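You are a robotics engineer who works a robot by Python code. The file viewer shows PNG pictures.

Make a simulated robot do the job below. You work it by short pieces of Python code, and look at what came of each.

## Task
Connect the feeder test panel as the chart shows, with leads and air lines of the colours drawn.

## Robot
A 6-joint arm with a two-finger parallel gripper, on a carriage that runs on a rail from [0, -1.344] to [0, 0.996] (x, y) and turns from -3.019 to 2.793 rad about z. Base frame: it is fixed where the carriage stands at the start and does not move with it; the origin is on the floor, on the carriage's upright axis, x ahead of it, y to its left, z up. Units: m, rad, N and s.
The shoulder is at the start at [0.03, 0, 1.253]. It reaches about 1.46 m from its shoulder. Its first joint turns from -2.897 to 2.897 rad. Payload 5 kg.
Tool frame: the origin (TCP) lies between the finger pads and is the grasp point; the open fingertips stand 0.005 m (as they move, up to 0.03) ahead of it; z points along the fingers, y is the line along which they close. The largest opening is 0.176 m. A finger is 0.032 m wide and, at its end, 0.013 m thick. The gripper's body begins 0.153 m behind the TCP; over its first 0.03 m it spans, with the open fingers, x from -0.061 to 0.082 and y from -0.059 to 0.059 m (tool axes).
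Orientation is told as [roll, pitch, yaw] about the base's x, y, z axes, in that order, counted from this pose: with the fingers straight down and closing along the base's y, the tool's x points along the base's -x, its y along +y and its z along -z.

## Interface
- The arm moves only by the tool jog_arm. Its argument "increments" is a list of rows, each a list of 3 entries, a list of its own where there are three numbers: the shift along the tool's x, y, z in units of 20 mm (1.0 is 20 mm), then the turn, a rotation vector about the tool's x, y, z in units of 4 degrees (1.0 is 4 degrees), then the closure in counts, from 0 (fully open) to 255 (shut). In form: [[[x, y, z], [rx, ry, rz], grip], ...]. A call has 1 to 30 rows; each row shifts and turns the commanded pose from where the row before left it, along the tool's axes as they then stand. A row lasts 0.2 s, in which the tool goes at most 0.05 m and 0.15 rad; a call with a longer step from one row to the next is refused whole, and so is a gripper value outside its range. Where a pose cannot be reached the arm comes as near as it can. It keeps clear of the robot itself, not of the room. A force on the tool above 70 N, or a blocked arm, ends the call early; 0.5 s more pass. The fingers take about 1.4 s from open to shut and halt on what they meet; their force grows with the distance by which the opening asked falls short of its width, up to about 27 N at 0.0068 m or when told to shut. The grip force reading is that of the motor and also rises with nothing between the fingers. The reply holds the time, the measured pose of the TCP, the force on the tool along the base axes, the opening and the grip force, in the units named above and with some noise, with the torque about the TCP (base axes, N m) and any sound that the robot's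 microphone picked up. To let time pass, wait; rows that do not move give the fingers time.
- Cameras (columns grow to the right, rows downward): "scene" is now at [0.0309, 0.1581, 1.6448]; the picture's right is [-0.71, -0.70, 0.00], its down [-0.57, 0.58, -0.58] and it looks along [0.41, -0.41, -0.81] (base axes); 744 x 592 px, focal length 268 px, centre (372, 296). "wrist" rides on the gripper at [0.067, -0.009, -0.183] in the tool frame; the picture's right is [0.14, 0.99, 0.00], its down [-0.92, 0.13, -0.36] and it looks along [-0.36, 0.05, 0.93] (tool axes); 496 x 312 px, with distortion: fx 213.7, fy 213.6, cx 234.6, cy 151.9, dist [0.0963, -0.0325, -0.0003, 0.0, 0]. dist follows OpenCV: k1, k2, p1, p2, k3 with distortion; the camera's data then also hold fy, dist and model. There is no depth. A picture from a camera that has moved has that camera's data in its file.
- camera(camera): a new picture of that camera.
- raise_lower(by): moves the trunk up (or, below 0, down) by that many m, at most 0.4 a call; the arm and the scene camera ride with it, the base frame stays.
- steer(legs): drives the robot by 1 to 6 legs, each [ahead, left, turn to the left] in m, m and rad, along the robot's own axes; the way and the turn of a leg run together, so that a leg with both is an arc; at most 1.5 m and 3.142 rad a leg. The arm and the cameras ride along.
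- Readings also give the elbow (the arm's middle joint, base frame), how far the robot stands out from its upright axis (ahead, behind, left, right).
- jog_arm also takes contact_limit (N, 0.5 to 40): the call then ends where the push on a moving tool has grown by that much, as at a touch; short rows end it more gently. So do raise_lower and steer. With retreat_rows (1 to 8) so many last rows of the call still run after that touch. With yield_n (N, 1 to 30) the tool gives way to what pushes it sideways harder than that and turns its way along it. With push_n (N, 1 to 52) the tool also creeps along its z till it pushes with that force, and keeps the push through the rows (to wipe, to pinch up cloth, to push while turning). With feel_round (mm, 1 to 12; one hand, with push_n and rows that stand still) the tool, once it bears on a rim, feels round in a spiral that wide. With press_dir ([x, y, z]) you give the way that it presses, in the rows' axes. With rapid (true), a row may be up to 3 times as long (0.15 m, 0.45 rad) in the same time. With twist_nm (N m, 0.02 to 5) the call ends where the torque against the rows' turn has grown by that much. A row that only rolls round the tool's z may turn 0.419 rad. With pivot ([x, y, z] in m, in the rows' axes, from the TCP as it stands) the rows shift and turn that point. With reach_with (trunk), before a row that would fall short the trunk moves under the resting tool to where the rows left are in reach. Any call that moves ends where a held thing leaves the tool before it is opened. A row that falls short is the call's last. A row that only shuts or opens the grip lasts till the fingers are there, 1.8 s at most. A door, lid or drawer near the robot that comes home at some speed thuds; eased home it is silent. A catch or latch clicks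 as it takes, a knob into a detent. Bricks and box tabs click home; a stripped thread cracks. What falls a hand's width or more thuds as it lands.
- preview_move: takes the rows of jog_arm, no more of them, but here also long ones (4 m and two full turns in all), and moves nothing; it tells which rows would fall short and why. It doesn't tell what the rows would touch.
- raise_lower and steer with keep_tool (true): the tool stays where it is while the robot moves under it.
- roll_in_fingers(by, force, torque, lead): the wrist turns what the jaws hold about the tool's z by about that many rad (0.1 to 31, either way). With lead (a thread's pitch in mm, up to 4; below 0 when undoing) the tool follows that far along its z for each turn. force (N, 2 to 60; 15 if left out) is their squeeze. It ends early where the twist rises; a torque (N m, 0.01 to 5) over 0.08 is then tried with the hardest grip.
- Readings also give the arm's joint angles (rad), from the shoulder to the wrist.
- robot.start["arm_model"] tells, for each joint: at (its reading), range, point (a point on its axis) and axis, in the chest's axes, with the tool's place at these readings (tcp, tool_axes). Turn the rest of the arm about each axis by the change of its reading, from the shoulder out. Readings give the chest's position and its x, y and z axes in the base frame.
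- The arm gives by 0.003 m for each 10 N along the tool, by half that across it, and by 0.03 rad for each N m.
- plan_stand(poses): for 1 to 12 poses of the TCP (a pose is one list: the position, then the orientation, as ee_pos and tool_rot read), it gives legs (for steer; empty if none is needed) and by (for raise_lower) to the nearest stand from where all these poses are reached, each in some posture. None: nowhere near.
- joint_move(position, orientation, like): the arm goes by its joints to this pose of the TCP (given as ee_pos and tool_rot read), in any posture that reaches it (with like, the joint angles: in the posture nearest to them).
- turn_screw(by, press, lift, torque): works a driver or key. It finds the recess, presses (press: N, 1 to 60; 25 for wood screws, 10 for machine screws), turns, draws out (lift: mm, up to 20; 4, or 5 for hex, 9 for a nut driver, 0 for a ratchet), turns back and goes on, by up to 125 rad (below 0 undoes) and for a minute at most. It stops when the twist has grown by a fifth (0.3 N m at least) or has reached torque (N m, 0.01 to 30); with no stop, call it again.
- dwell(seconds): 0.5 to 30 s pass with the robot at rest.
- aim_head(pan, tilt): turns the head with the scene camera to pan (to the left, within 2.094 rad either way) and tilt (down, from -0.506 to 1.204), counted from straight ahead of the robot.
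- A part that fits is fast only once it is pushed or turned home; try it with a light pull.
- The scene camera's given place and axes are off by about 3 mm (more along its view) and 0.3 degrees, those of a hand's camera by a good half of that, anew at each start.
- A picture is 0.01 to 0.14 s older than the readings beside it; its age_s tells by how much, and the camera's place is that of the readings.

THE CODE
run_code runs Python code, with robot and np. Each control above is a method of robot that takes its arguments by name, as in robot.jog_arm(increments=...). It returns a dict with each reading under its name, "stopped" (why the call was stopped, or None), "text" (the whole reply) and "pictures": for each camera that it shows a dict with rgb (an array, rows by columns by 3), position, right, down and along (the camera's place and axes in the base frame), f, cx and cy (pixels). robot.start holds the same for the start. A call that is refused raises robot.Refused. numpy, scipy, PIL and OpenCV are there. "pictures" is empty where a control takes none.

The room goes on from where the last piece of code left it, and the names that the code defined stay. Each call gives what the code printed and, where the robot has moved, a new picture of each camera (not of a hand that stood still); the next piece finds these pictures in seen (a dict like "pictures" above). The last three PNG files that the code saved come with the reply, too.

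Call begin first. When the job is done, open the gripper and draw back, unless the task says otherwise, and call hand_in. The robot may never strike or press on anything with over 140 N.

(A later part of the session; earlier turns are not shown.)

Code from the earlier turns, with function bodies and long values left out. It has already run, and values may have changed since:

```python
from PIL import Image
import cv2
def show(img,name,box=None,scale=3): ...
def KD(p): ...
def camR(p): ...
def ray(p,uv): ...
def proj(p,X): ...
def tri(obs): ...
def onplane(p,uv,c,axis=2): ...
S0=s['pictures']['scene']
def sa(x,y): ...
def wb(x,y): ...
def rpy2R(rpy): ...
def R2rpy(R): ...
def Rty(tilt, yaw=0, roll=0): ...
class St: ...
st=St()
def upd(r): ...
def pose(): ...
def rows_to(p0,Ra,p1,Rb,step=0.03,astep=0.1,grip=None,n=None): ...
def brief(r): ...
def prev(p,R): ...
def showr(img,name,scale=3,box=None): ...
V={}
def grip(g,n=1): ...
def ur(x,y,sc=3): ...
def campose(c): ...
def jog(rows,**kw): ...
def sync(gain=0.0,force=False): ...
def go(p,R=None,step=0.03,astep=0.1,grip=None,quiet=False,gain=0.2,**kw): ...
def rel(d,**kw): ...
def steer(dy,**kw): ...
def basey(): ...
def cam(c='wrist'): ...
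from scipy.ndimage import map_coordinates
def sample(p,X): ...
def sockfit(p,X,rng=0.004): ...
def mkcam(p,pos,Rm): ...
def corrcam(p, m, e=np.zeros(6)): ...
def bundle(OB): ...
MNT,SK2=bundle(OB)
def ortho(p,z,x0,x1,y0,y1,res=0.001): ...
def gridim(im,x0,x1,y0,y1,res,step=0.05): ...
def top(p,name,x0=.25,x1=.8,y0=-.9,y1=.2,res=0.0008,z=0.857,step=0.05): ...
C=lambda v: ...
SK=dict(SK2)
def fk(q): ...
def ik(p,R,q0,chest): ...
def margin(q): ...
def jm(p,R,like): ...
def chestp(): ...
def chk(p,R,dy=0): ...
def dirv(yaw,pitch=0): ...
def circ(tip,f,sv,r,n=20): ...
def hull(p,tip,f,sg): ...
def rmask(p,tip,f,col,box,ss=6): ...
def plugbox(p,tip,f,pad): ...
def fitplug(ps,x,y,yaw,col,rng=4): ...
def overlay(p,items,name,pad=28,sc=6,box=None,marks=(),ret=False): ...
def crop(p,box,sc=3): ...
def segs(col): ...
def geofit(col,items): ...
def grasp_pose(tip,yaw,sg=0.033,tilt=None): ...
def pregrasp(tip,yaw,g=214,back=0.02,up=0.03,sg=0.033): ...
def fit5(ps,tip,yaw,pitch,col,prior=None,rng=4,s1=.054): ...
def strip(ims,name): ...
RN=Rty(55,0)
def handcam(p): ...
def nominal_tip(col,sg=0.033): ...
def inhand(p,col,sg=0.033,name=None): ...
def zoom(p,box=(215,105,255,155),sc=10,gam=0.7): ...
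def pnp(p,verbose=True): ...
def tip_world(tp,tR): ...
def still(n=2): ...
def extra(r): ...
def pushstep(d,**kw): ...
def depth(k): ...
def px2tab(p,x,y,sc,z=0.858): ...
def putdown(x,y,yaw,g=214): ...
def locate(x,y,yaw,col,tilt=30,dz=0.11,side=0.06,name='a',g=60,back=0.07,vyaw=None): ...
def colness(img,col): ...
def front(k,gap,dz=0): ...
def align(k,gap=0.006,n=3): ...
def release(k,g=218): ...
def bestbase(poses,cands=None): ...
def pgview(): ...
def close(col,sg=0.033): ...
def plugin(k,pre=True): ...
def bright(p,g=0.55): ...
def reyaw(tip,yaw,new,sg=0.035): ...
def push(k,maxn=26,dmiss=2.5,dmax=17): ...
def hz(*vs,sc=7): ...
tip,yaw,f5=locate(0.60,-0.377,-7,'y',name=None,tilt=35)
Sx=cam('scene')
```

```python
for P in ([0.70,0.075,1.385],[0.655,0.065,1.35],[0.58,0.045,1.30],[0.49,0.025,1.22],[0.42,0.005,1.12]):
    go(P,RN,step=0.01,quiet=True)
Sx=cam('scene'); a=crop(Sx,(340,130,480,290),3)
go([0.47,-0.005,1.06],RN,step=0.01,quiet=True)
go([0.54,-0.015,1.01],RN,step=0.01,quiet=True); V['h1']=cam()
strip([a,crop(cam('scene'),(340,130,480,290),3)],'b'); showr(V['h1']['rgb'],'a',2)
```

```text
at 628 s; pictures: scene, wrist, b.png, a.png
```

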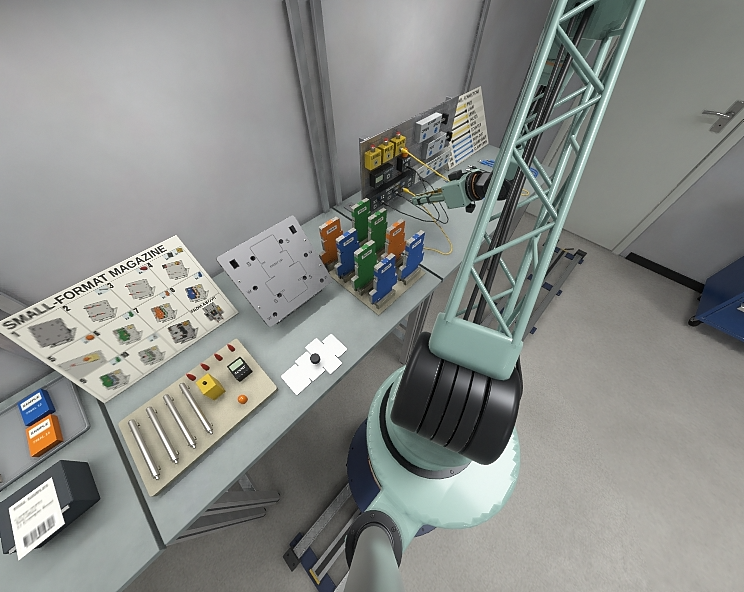

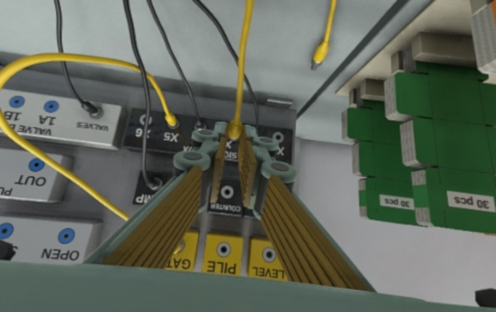

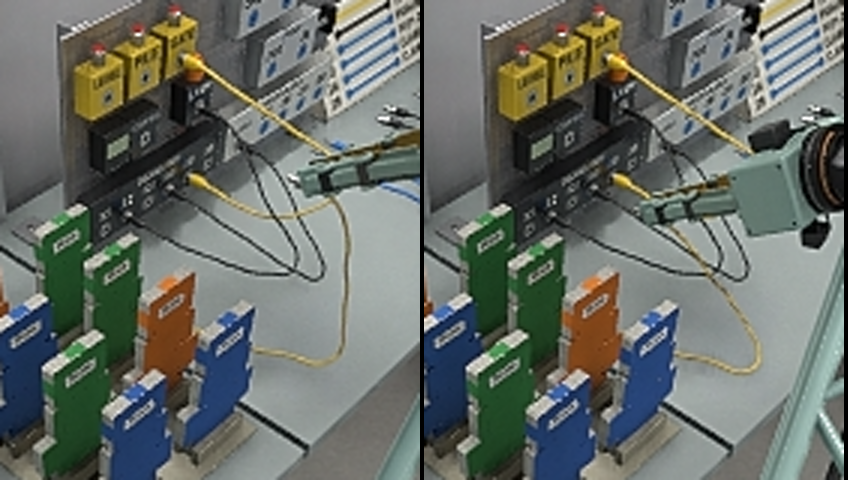

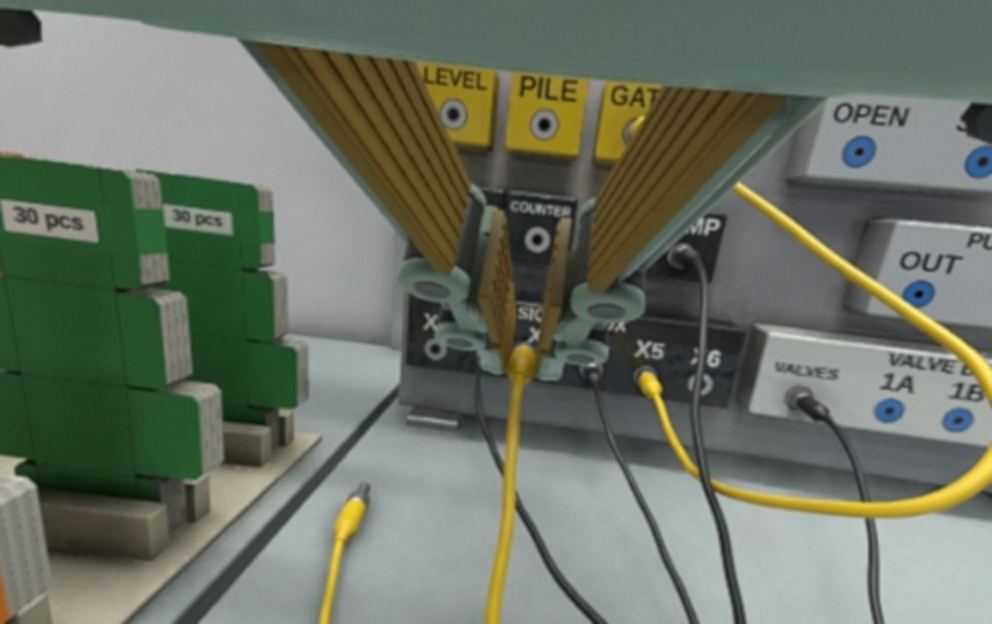

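```python
go([0.60,SK['X3'][1],0.985],RN,step=0.01,quiet=True)
if plugin('X3'):
    go([0.58,-0.01,1.06],Rty(50,0),quiet=True); go([0.52,0.02,1.06],Rty(32,8),quiet=True); grip(150); V['l']=cam(); top(V['l'],'b',.45,.76,-.12,.16,0.0006,step=0.02)
hz('gr','h1','al','in',sc=5)
```

```text
align err mm [0.9 0.  0.4] rot [ 0.2 -0.2 -0.2]
 push -5.2:-0 -2.2:-0 -0.7:-0 1.5:1 2.7:2 4.1:5(2,-0) 6.2:4 7.0:7 7.9:10 8.3:12 9.1:15 9.6:15 12.3:12['heard: snap'] 13.2:12 13.4:15 13.6:17 lat [ 1.1 -1. ]
 pull test: F [ 4.48 -2.18 -0.93] moved mm 0.1 []
RESULT X3 True
t 655.3 p [0.5198, 0.019, 1.0608] rot [0.001, -0.557, 0.142] F [0.3, 0.4, 0.6] w 0.0726 gf 0.0 stop None
at 655 s; pictures: scene, wrist, b.png, a.png
```

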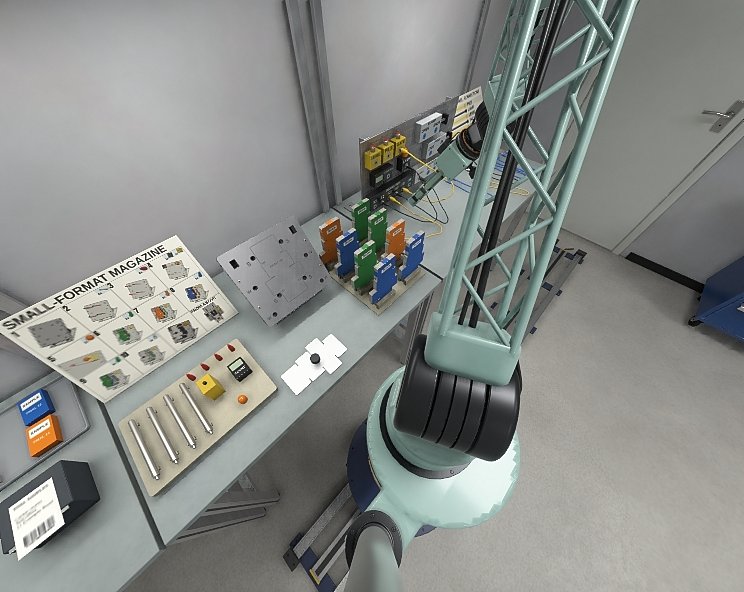

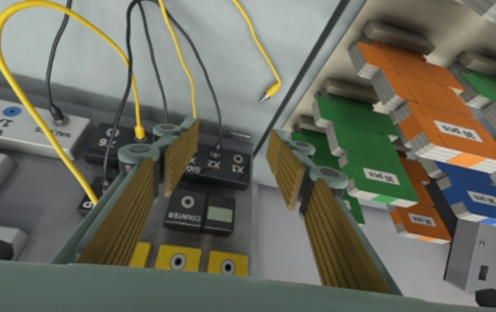

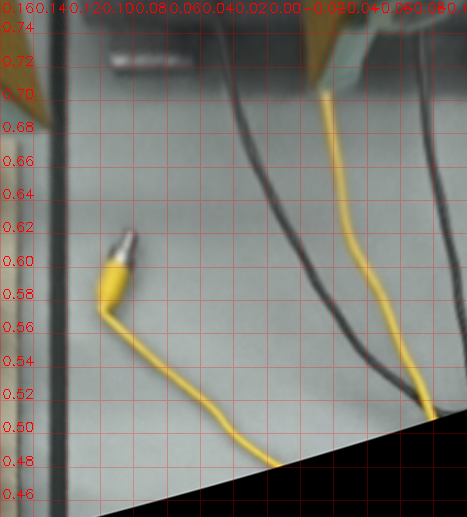

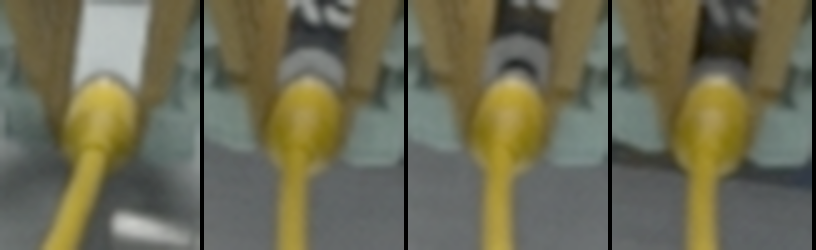

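```python
go([0.52,0.02,0.97],Rty(40,35),quiet=True); still(1); V['l']=cam(); top(V['l'],'b',.48,.66,-.04,.16,0.0005,z=0.855,step=0.02)
cpt=np.array([0.551,0.075,0.855]); cy=48
gp,gR=grasp_pose(cpt,cy,0.0); gp[2]=0.8817; print(gp,chk(gp,gR))
grip(214); go(gp-0.02*dirv(cy)+[0,0,0.03],gR,quiet=True,step=0.02); go(gp+[0,0,0.006],gR,quiet=True,step=0.01,contact_limit=5); V['pg']=cam()
show(V['pg']['rgb'][::-1,::-1].copy(),'a',(200,130,330,250),4)
```

```text
[0.5408 0.0637 0.8817] (array([ 1.17,  1.13,  1.61, -2.2 , -1.17,  0.4 ]), 0.66)
t 657.8 p [0.5196, 0.0197, 0.9707] rot [0.002, -0.698, 0.609] F [0.0, -0.4, -0.8] w 0.0279 gf 0.0 stop None
at 661 s; pictures: scene, wrist, b.png, a.png
```

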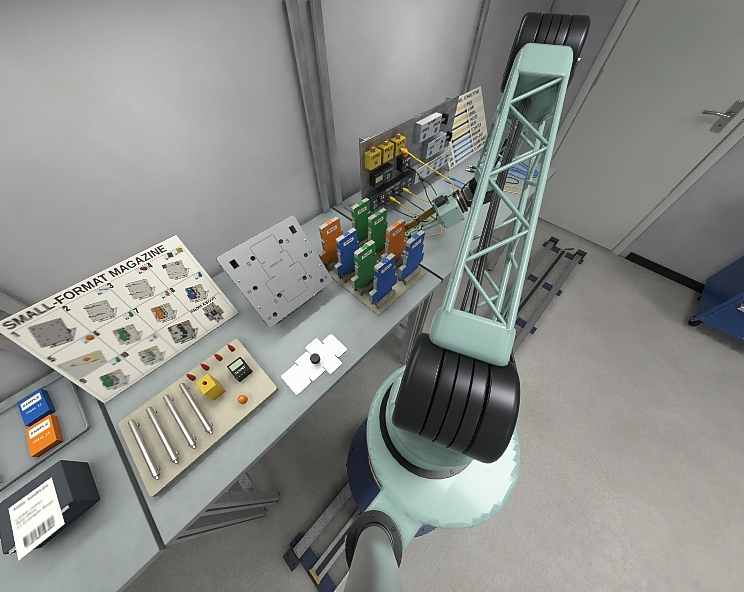

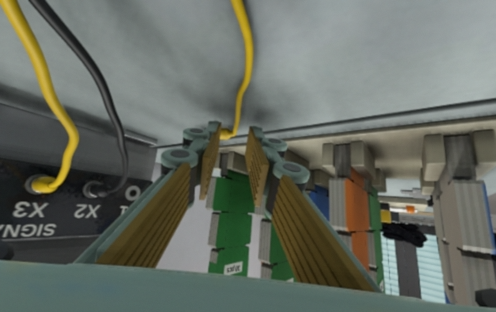

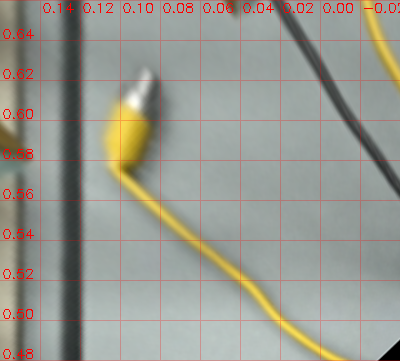

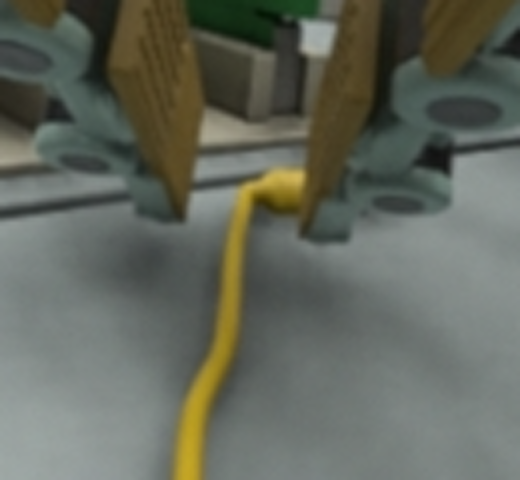

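```python
go(gp,gR,step=0.003,contact_limit=4,gain=0); r=grip(255)
rel([0,0,0.003],quiet=True)
go(st.cp+[-0.035,-0.05,0],Rty(55,38),step=0.006,quiet=True); V['gr']=cam()
grip(214); rel([-0.01,-0.008,0.04],quiet=True,step=0.012)
go([0.50,0.02,0.97],Rty(38,25),quiet=True,grip=170); still(1); V['l']=cam(); top(V['l'],'b',.46,.66,-.06,.16,0.0005,step=0.02)
```

```text
t 661.7 p [0.5407, 0.0644, 0.8824] rot [0.008, -0.961, 0.832] F [1.1, 0.3, 0.0] w 0.0279 gf 0.1 stop None
t 662.5 p [0.5407, 0.0644, 0.8825] rot [0.008, -0.961, 0.832] F [0.5, -0.3, -0.6] w 0.0025 gf 27.4 stop None
t 666.4 p [0.5076, 0.0147, 0.8852] rot [-0.001, -0.958, 0.659] F [0.2, -0.5, -0.1] w 0.0284 gf 0.0 stop None
at 669 s; pictures: scene, wrist, b.png
```

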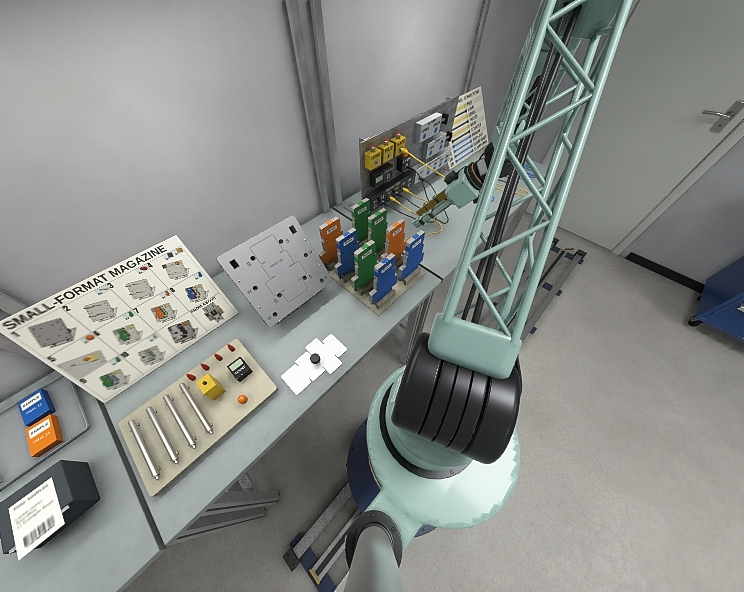

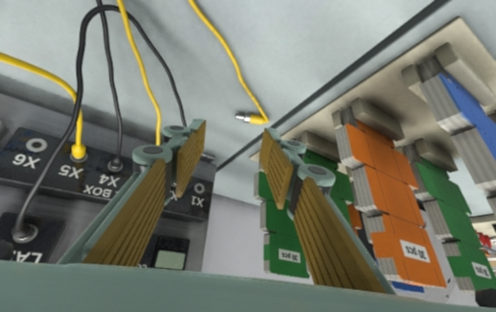

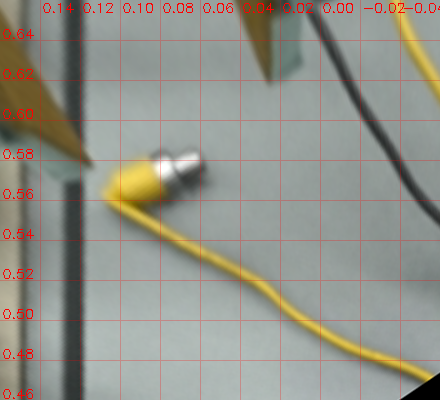

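```python
go([0.46,-0.01,1.10],Rty(30,10),quiet=True)
go([0.41,-0.03,1.12],Rty(18,10),quiet=True,grip=100); still(1); V['l']=cam(); top(V['l'],'b',.30,.74,-.28,.18,0.0007)
```

```text
at 672 s; pictures: scene, wrist, b.png
```

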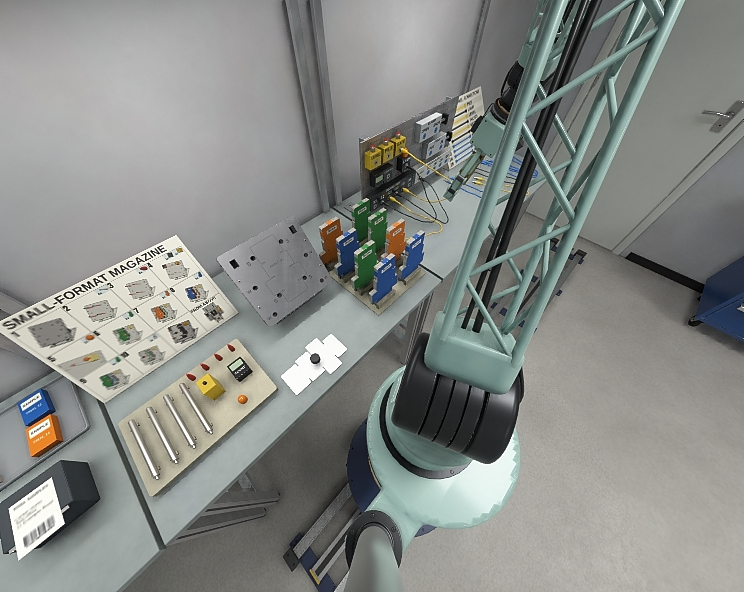

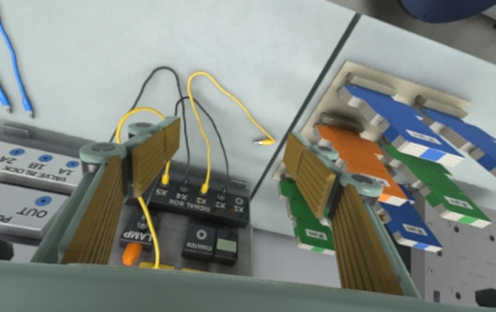

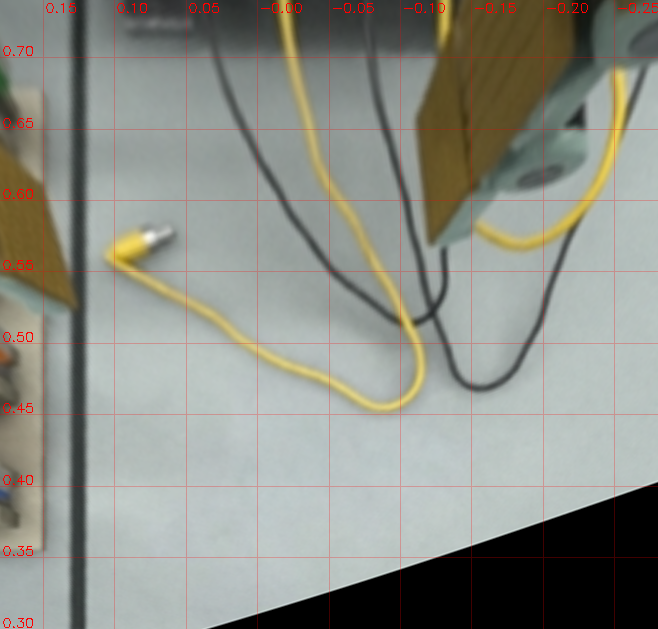

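```python
go([0.48,0.0,1.02],Rty(40,35),quiet=True,grip=214); go([0.50,0.01,0.96],Rty(42,55),quiet=True); still(1); V['l']=cam()
def cablept(p,a,b,col,z=0.856):
    p=corrcam(p,MNT); c=colness(p['rgb'],col); out=[]
    d=(np.array(b)-np.array(a)); d/=np.linalg.norm(d); n=np.array([-d[1],d[0]])
    for P in(a,b):
        t=np.arange(-.015,.015,.0005); X=np.c_[np.array(P)+t[:,None]*n,np.full(len(t),z)]; uv=proj(p,X)
        w=map_coordinates(c,[uv[:,1],uv[:,0]],order=1); w=np.clip(w-0.5*w.max(),0,None); out.append((X*w[:,None]).sum(0)/w.sum())
    return out
A,B=cablept(V['l'],(0.522,0.03),(0.54,0.064),'y'); cpt=(A+B)/2; cy=np.degrees(np.arctan2(*(B-A)[1::-1])); print(A,B,cy)
cy=min(cy,58); gp,gR=grasp_pose(cpt,cy,0.0); gp[2]=0.8817; print(gp,chk(gp,gR))
grip(222); go(gp-0.015*dirv(cy)+[0,0,0.03],gR,quiet=True,step=0.02); go(gp+[0,0,0.006],gR,quiet=True,step=0.01,contact_limit=5); go(gp,gR,step=0.003,contact_limit=4,gain=0); V['pg']=cam()
r=grip(255)
if r['gripper_width']>0.001:
    rel([0,-0.005,0.07],step=0.01,quiet=True)
    go([0.575,0.05,0.965],Rty(55,12),step=0.008,astep=0.05,quiet=True); V['h1']=cam()
    go([0.605,0.058,0.955],Rty(55,12),step=0.008,quiet=True); V['h2']=cam()
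strip([crop(V[v],(180,70,300,190),3)[::-1,::-1] for v in('pg','h1','h2')],'a')
```

```text
[0.5216 0.0302 0.856 ] [0.5395 0.0643 0.856 ] 62.2726938772765
[0.5225 0.0343 0.8817] (array([ 1.17,  1.18,  1.43, -2.38, -1.31,  0.44]), 0.49)
t 676.4 p [0.5003, 0.0096, 0.9607] rot [-0.001, -0.734, 0.96] F [0.1, 0.2, -0.2] w 0.0224 gf 0.1 stop None
t 680.1 p [0.5221, 0.0349, 0.8812] rot [-0.007, -0.964, 1.019] F [0.2, 0.1, 0.3] w 0.0224 gf 0.2 stop None
t 681.0 p [0.522, 0.0347, 0.8812] rot [-0.007, -0.956, 1.019] F [-0.4, -1.0, 0.2] w 0.0018 gf 26.9 stop None
at 689 s; pictures: scene, wrist, a.png
```

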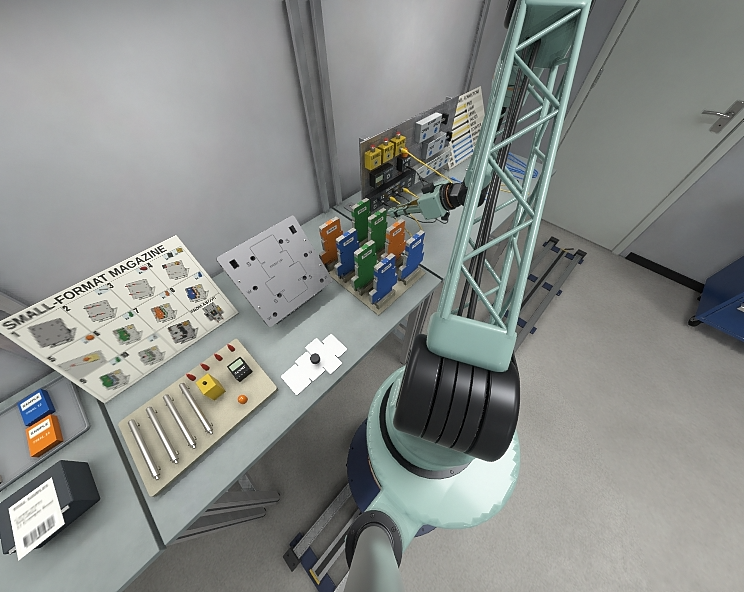

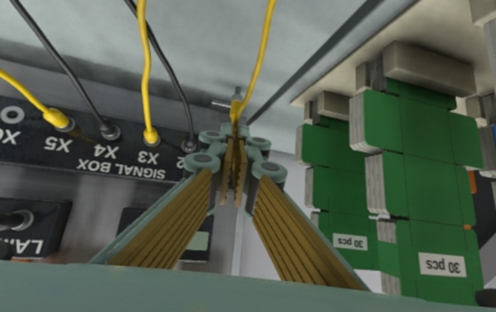

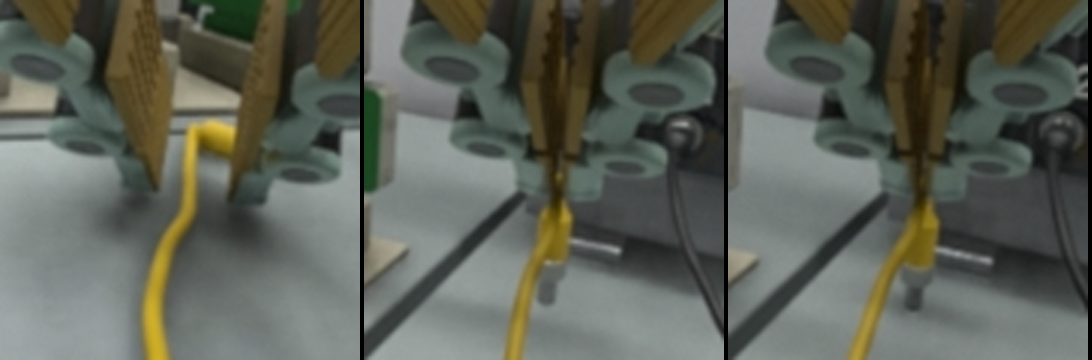

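```python
R_=Rty(55,12)
for P in ([0.612,0.06,0.948],[0.60,0.057,0.938],[0.58,0.052,0.922],[0.568,0.049,0.90],[0.565,0.048,0.886]): go(P,R_,step=0.005,quiet=True)
V['h1']=cam(); grip(222); rel([-0.01,0,0.04],quiet=True,step=0.012)
go([0.56,0.05,0.97],Rty(40,15),quiet=True,grip=180); still(1); V['l']=cam(); top(V['l'],'b',.52,.72,-.04,.16,0.0005,step=0.02)
```

```text
t 696.3 p [0.5653, 0.047, 0.886] rot [0.0, -0.96, 0.211] F [-0.4, 1.1, -0.1] w 0.0229 gf 0.0 stop None
at 699 s; pictures: scene, wrist, b.png
```

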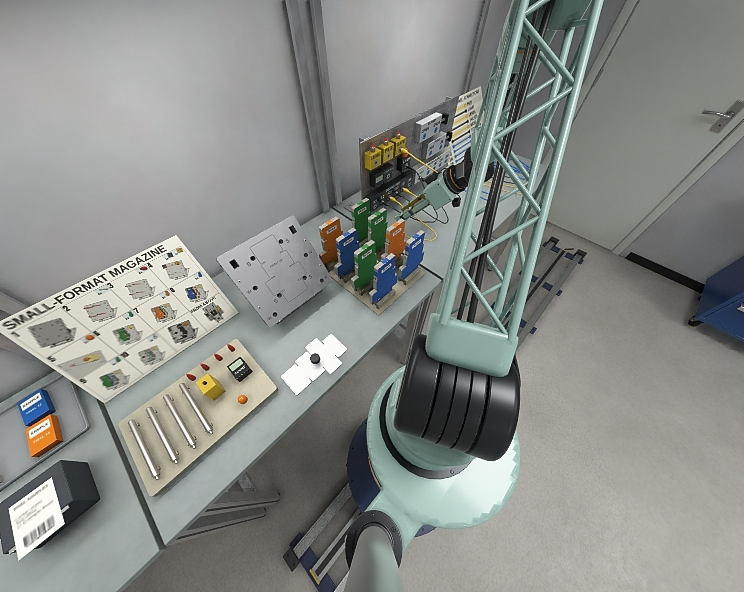

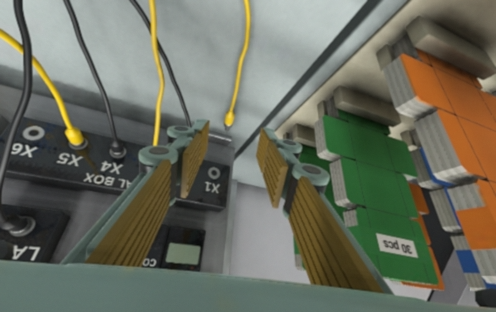

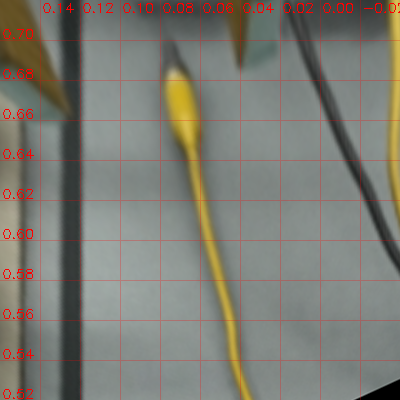

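```python
pa=V['l']; go([0.60,0.035,0.98],Rty(38,28),quiet=True); still(1); pb=cam()
def fit2(pa,pb,x,y,yw,col):
    global tip,yaw
    t0,y0,q=fitplug([pa,pb],x,y,yw,col); f5=fit5([pa,pb],t0,y0,0,col,rng=0); print('flat',t0,round(y0,1),round(q,3),'5dof',f5[0],round(f5[1],1),round(f5[2],1),f5[3])
    st.ims=[overlay(p,[(t0,dirv(y0),col)],'',pad=14,sc=4,ret=True) for p in(pa,pb)]; st.pcol=col; tip,yaw=t0,y0; print(chk(*grasp_pose(tip,yaw)))
fit2(pa,pb,0.697,0.076,12,'y')
assert yaw>5
grip(216); pregrasp(tip,yaw,g=216,back=0.03); V['pg']=cam(); pgview()
```

```text
flat [0.6925 0.0737 0.8578] 11.3 0.974 5dof [0.6953 0.0744 0.8575] 10.7 3.6 [0.98  0.983]
(array([ 1.06,  1.06,  1.92, -1.37, -0.92,  0.19]), 0.64)
t 701.0 p [0.5996, 0.0339, 0.979] rot [0.002, -0.658, 0.488] F [0.4, 0.3, 0.1] w 0.0266 gf 0.2 stop None
t 705.5 p [0.6462, 0.0641, 0.8834] rot [-0.006, -0.959, 0.203] F [1.0, 0.3, 0.2] w 0.0266 gf 0.0 stop None
at 705 s; pictures: scene, wrist, a.png
```

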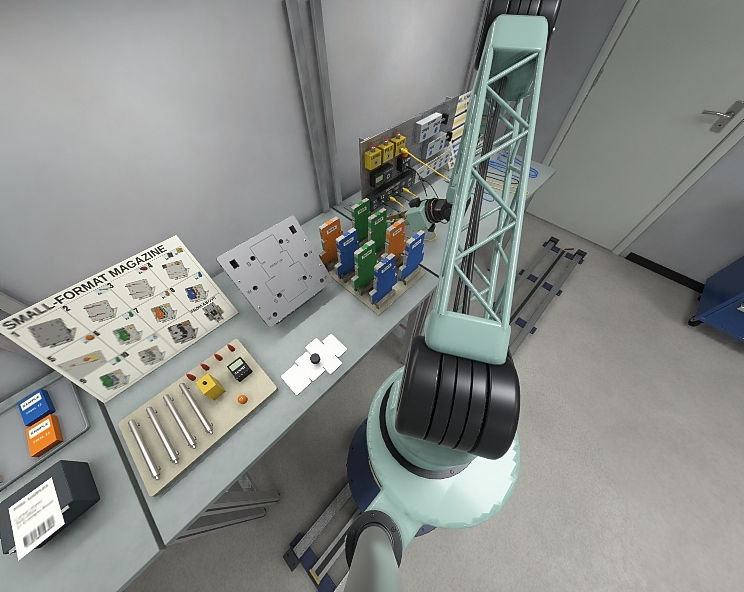

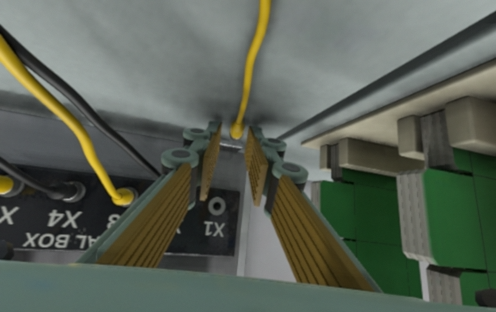

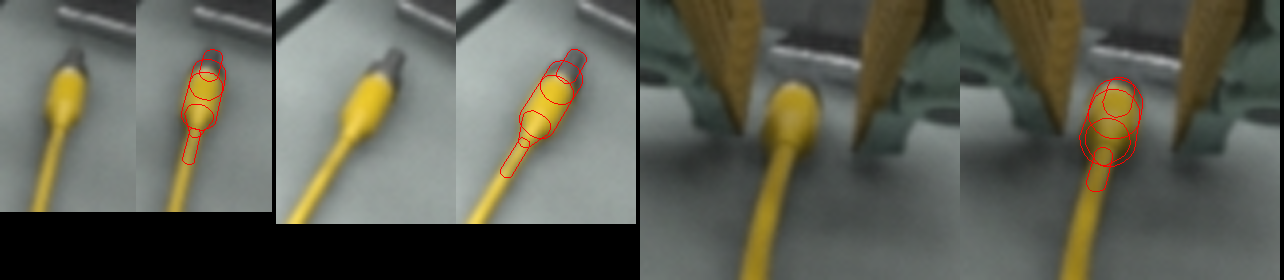

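```python
close('y')
rel([-0.015,-0.003,0.04],step=0.012,quiet=True)
go([0.59,0.05,1.03],Rty(55,8),step=0.012,quiet=True)
go([0.59,0.06,1.15],RN,step=0.012,quiet=True)
if plugin('LEVEL'):
    go([0.56,0.05,1.22],Rty(50,0),quiet=True); go([0.45,-0.08,1.22],Rty(30,0),quiet=True); grip(60); V['l']=cam(); showr(V['l']['rgb'],'b',2)
hz('gr','h1','al','in',sc=5)
```

```text
t 706.2 p [0.6462, 0.0641, 0.8834] rot [-0.006, -0.959, 0.203] F [0.8, 0.0, 0.3] w 0.0138 gf 26.5 stop None
 dz -0.7
 align err mm [0.5 0.5 0.2] rot [-0.3 -0.3 -0.1]
 push -3.7:0 -2.4:-0 0.6:0 1.1:3 3.2:3 5.6:3 6.8:4 7.8:7 8.8:10 9.3:12 9.8:13 12.6:10['heard: snap'] 13.4:11 13.6:13 13.8:16 lat [ 0.8 -1. ]
 pull test: F [ 2.85 -0.36 -0.95] moved mm -0.4 []
RESULT LEVEL True
t 737.6 p [0.4496, -0.0806, 1.2208] rot [-0.001, -0.518, -0.002] F [0.1, -0.3, -0.1] w 0.1342 gf 0.1 stop None
at 738 s; pictures: scene, wrist, b.png, a.png
```

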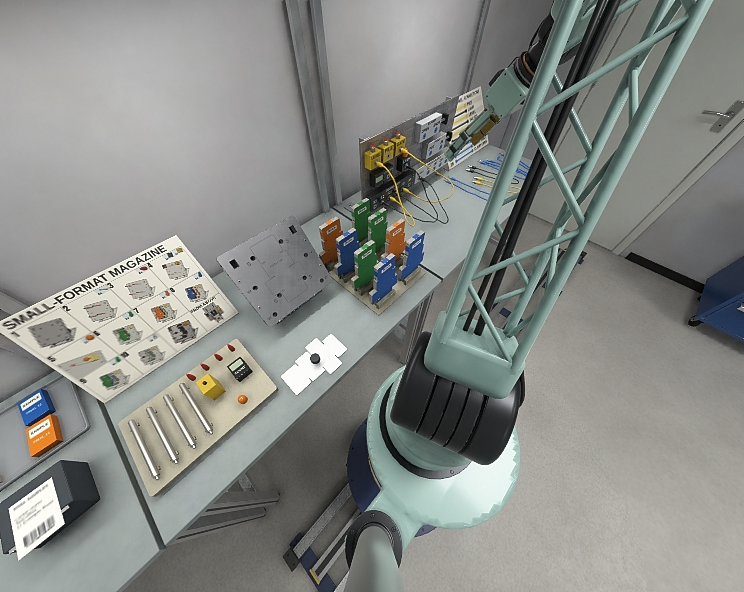

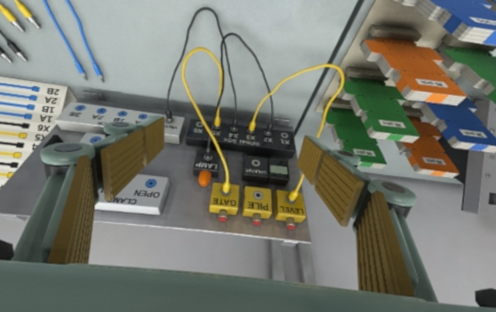

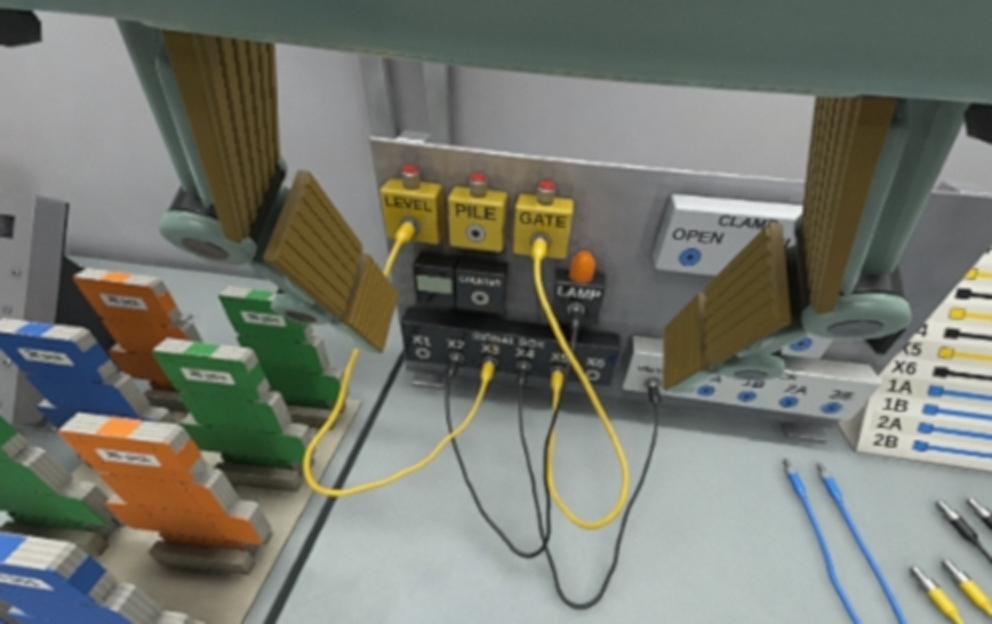

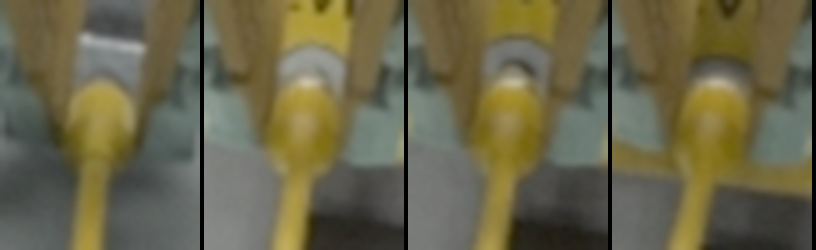

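```python
vs=[V['l']]
for P,R_ in (([0.42,0.06,1.2],Rty(35,-10)),([0.42,-0.22,1.15],Rty(38,20)),([0.46,-0.36,1.15],Rty(40,35))):
    go(P,R_,quiet=True,grip=0); still(1); vs.append(cam())
def carve(vs,col,lo=(.42,-.30,.86),hi=(.70,.16,1.15),res=.004,thr=0.55):
    g=np.stack(np.meshgrid(*[np.arange(a,b,res) for a,b in zip(lo,hi)],indexing='ij'),-1).reshape(-1,3); sc=[]
    for p in vs:
        p=corrcam(p,MNT); im=p['rgb'].astype(np.float32)
        if col=='y': c=((im[...,0]-im[...,2])/(im[...,0]+im[...,2]+8)>0.25)&(im[...,0]>120)&(im[...,1]>0.75*im[...,0])
        else: c=colness(p['rgb'],col)>0.45
        c=cv2.dilate(c.astype(np.uint8),np.ones((3,3)))
        uv=np.round(proj(p,g)).astype(int); ok=(uv[:,0]>=0)&(uv[:,0]<496)&(uv[:,1]>=0)&(uv[:,1]<312)
        sc.append(np.where(ok,c[np.clip(uv[:,1],0,311),np.clip(uv[:,0],0,495)],0))
    return g,np.array(sc).sum(0)
g,sc=carve(vs,'y'); P=g[sc>=len(vs)]
def plot3(P,name,lo=(.42,-.30,.85),hi=(.72,.16,1.15)):
    k=1400; a=np.full((int((hi[0]-lo[0])*k),int((hi[1]-lo[1])*k),3),255,np.uint8)
    for X in P[np.argsort(P[:,2])]:
        c=cv2.applyColorMap(np.uint8([[np.clip((X[2]-lo[2])/(hi[2]-lo[2]),0,1)*255]]),cv2.COLORMAP_JET)[0,0][::-1]
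        cv2.circle(a,(int((hi[1]-X[1])*k),int((hi[0]-X[0])*k)),3,tuple(map(int,c)),-1)
    Image.fromarray(gridim(a,lo[0],hi[0],lo[1],hi[1],1/k)).save(name+'.png')
plot3(P,'a')
for x in np.arange(.46,.68,.04):
    Q=P[np.abs(P[:,0]-x)<.003]; print(round(x,2),sorted({(round(q[1]*50)/50,round(q[2]*50)/50) for q in Q}))
```

```text
resync [-0.0053  0.0187 -0.0015] [-0.0036  0.011  -0.0373]
0.46 []
0.5 [(-0.18, 1.02), (-0.14, 0.96), (-0.14, 0.98), (-0.12, 0.96), (0.04, 0.96), (0.06, 0.96), (0.08, 0.94), (0.08, 0.96), (0.1, 0.94), (0.1, 0.96)]
0.54 [(-0.16, 1.04), (-0.12, 0.94), (0.02, 0.94), (0.08, 1.02), (0.1, 1.0), (0.1, 1.02)]
0.58 [(-0.12, 0.94), (-0.12, 1.06), (-0.12, 1.08), (0.08, 1.04), (0.08, 1.06), (0.1, 1.02)]
0.62 [(-0.1, 1.1), (-0.08, 1.1), (-0.08, 1.12)]
0.66 [(-0.12, 0.92), (-0.12, 0.94), (-0.08, 1.12), (-0.08, 1.14), (-0.06, 1.14), (-0.04, 1.14), (-0.02, 0.92), (-0.02, 0.94), (-0.02, 1.14), (0.0, 1.14), (0.02, 1.14), (0.06, 1.12), (0.06, 1.14)]
at 744 s; pictures: scene, wrist, a.png
```

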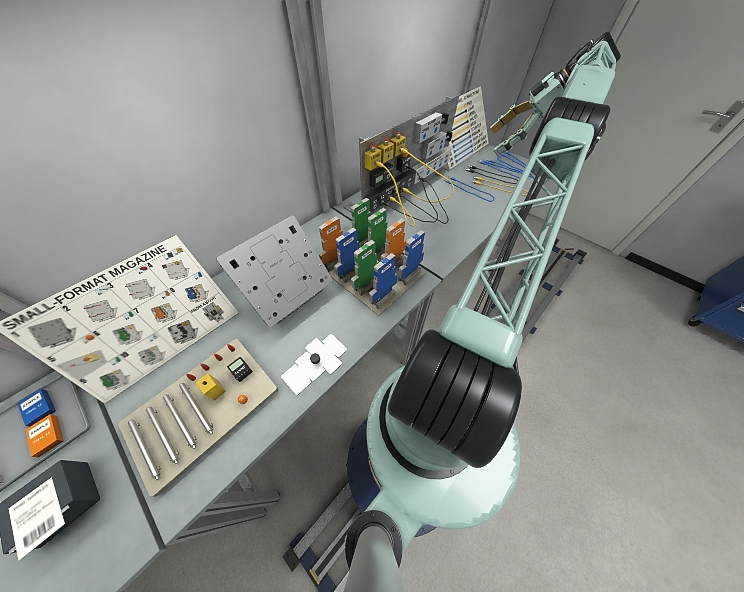

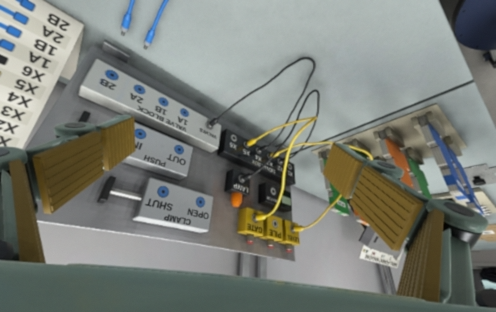

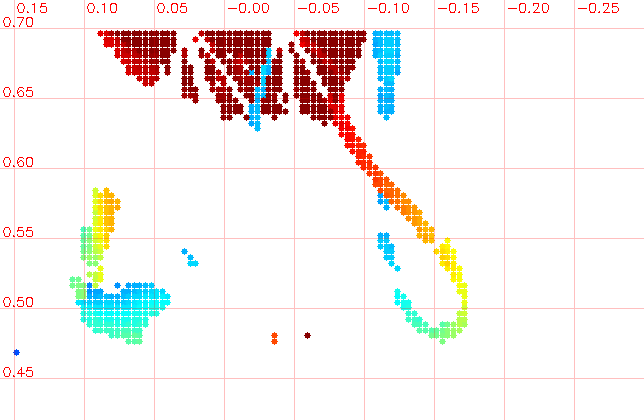

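```python
_go=go
def go(p,R=None,**kw):
    R_=st.cR if R is None else R; a=ik(np.array(p,float),R_,st.r['joint angles'],chestp())
    if a is None or margin(a)<0.04 or a[3]<0.35: raise RuntimeError(f'reach {p} {a}')
    return _go(p,R_,**kw)
grip(120); go([0.46,-0.25,1.18],Rty(38,15),quiet=True); steer(0.0-basey())
tip,yaw,f5=locate(0.650,-0.594,13,'k',name=None,tilt=35)
grip(214); pregrasp(tip,yaw,sg=0.034); V['pg']=cam(); st.pcol='k'; pgview()
```

```text
t 745.6 p [0.4546, -0.3412, 1.1487] rot [0.005, -0.689, 0.573] F [-0.1, -0.5, 0.5] w 0.0935 gf 0.1 stop None
t 750.8 p [0.4606, -0.8757, 1.1795] rot [0.008, -0.67, 0.263] F [0.8, -1.0, -0.5] w 0.0935 gf 0.1 stop None
 base [-0.0001, 0.001, 1.2536]
flat [ 0.6491 -0.596   0.8578] 14.4 0.899 | 5dof [ 0.6512 -0.5959  0.8549] 14.0 -0.0 [0.945 0.948]
t 757.7 p [0.5995, -0.663, 0.9696] rot [0.003, -0.611, 0.403] F [0.4, -0.6, 0.3] w 0.0284 gf 0.0 stop None
t 761.8 p [0.6008, -0.6078, 0.8815] rot [0.004, -0.963, 0.255] F [-0.7, 0.0, 0.7] w 0.0284 gf 0.0 stop None
at 762 s; pictures: scene, wrist, a.png
```

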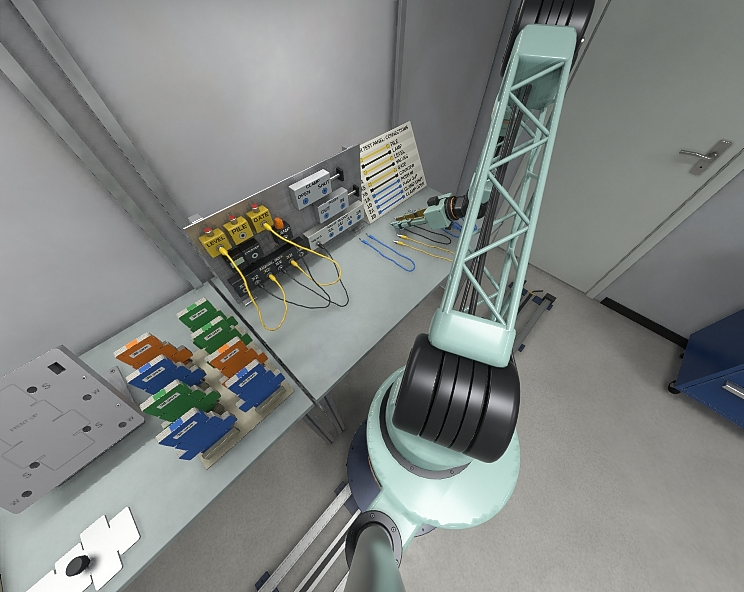

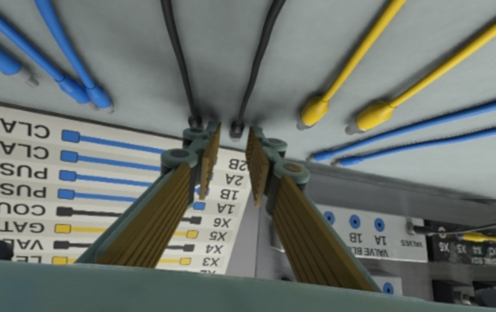

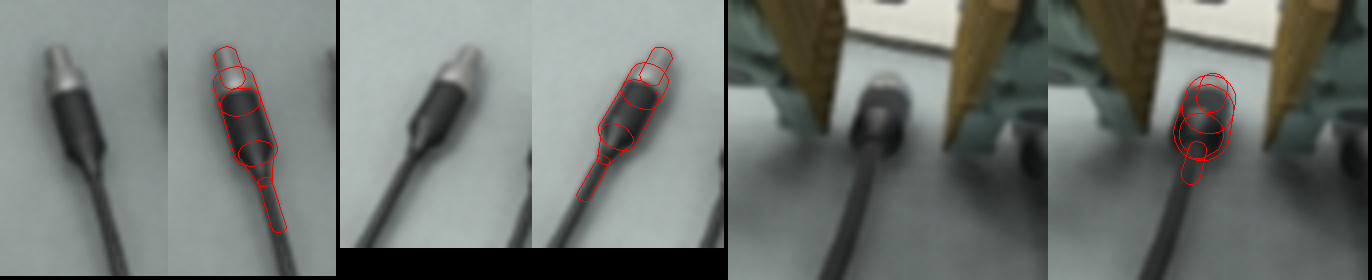

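```python
close('k',0.034)
rel([0,0,0.05],step=0.012,quiet=True)
go([0.55,-0.61,1.20],RN,step=0.015,quiet=True)
go([0.58,-0.60,1.47],RN,step=0.015,quiet=True)
steer(0.26); upd(robot.dwell(seconds=1.0))
go([0.69,-0.36,1.45],RN,step=0.008,quiet=True); upd(robot.dwell(seconds=1.5))
ims=[]
for i,P in enumerate(([0.70,-0.36,1.385],[0.655,-0.355,1.35],[0.58,-0.34,1.30],[0.50,-0.32,1.22],[0.44,-0.30,1.12],[0.49,-0.28,1.05],[0.58,-0.26,0.995])):
    go(P,RN,step=0.01,quiet=True)
    if i in(0,2,4,6): ims.append(crop(cam('scene'),(330,100,480,300),2))
strip(ims,'a')
```

```text
t 762.6 p [0.6007, -0.6077, 0.8816] rot [0.004, -0.963, 0.255] F [-0.6, 0.0, -0.4] w 0.0141 gf 26.8 stop None
 dz 0.1
t 775.0 p [0.5796, -0.3406, 1.4705] rot [0.008, -0.957, -0.001] F [-0.2, 0.9, -0.4] w 0.0141 gf 26.8 stop None
 base [0.0006, 0.2609, 1.2533]
at 800 s; pictures: scene, wrist, a.png
```

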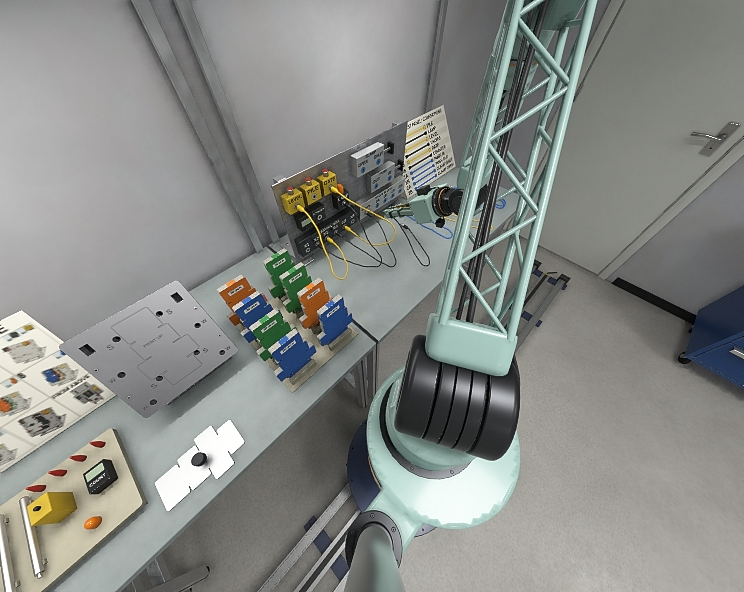

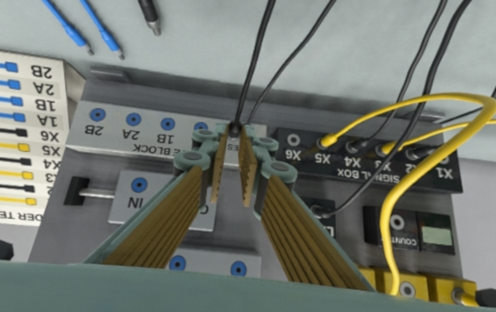

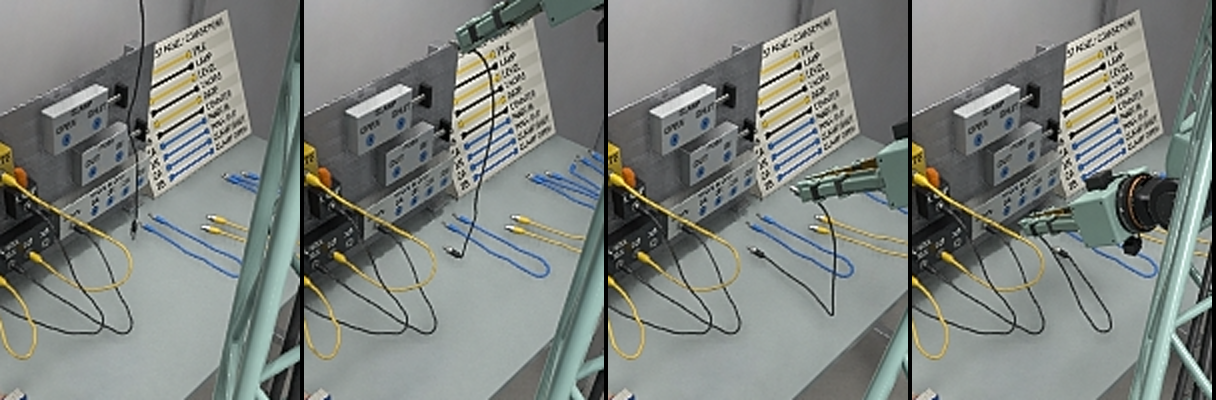

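```python
print(chk(front('X6',0),RN))
go([0.61,-0.22,0.98],RN,step=0.008,quiet=True)
r=go(front('X6',0.03,0.008),RN,step=0.006,contact_limit=5); V['h1']=cam(); print(extra(still()))
strip([zoom(V['gr'],sc=6),zoom(V['h1'],sc=6),crop(cam('scene'),(300,160,450,280),3)],'a')
```

```text
(array([ 0.88,  0.89,  2.3 , -0.85, -1.  , -0.05]), 0.26)
t 804.1 p [0.6269, -0.1628, 0.969] rot [0.004, -0.959, -0.006] F [-0.6, 0.8, 0.4] w 0.0141 gf 26.9 stop None
['mean force: [-0.05, -0.02, -0.24]']
at 805 s; pictures: scene, wrist, a.png
```

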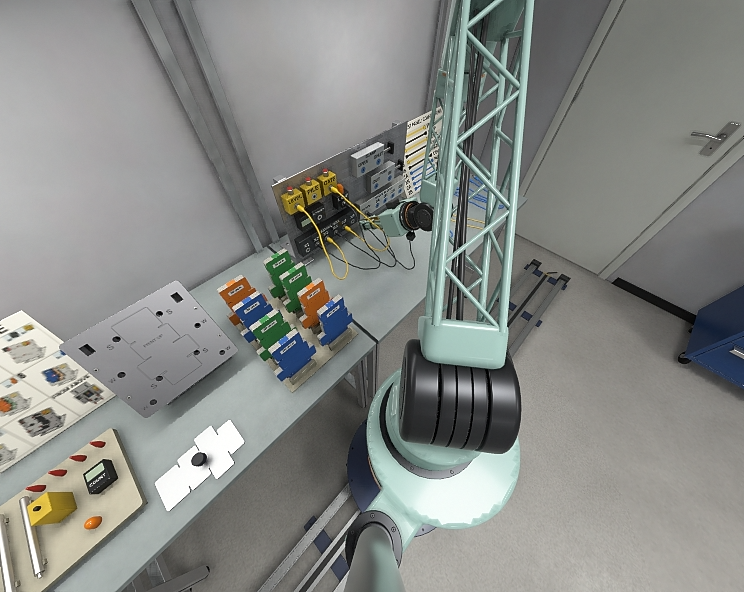

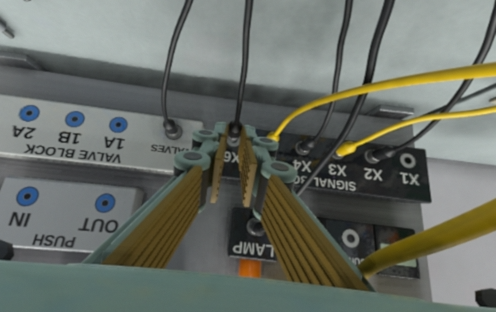

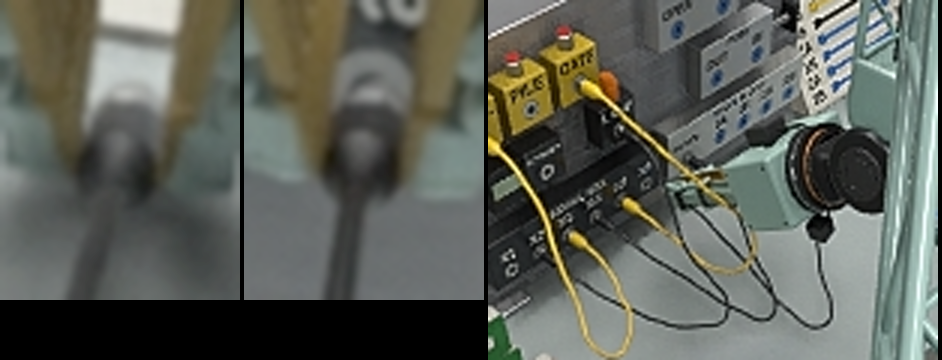

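```python
if plugin('X6',pre=False):
    go([0.63,-0.17,1.0],RN,quiet=True,step=0.008,contact_limit=5); go([0.60,-0.28,1.02],RN,quiet=True,step=0.008,contact_limit=5)
    go([0.53,-0.33,1.04],Rty(32,-10),quiet=True); grip(100); V['l']=cam(); top(V['l'],'b',.42,.74,-.55,-.15,0.0007)
hz('al','in',sc=5)
```

```text
align err mm [ 0.2  0.6 -0.2] rot [-0.1 -0.2 -0.1]
 push -4.6:0 -2.7:0 -0.8:2 -0.3:5 2.6:4 5.1:3 5.9:5 6.7:7 7.5:10 10.4:10 12.0:9['heard: snap'] 12.1:14 12.1:16 lat [ 1.3 -0.2]
 pull test: F [3.36 0.28 0.07] moved mm 0.0 []
RESULT X6 True
t 832.1 p [0.5293, -0.3306, 1.0406] rot [-0.002, -0.559, -0.174] F [-0.2, 0.0, -0.2] w 0.1065 gf 0.0 stop None
at 832 s; pictures: scene, wrist, b.png, a.png
```

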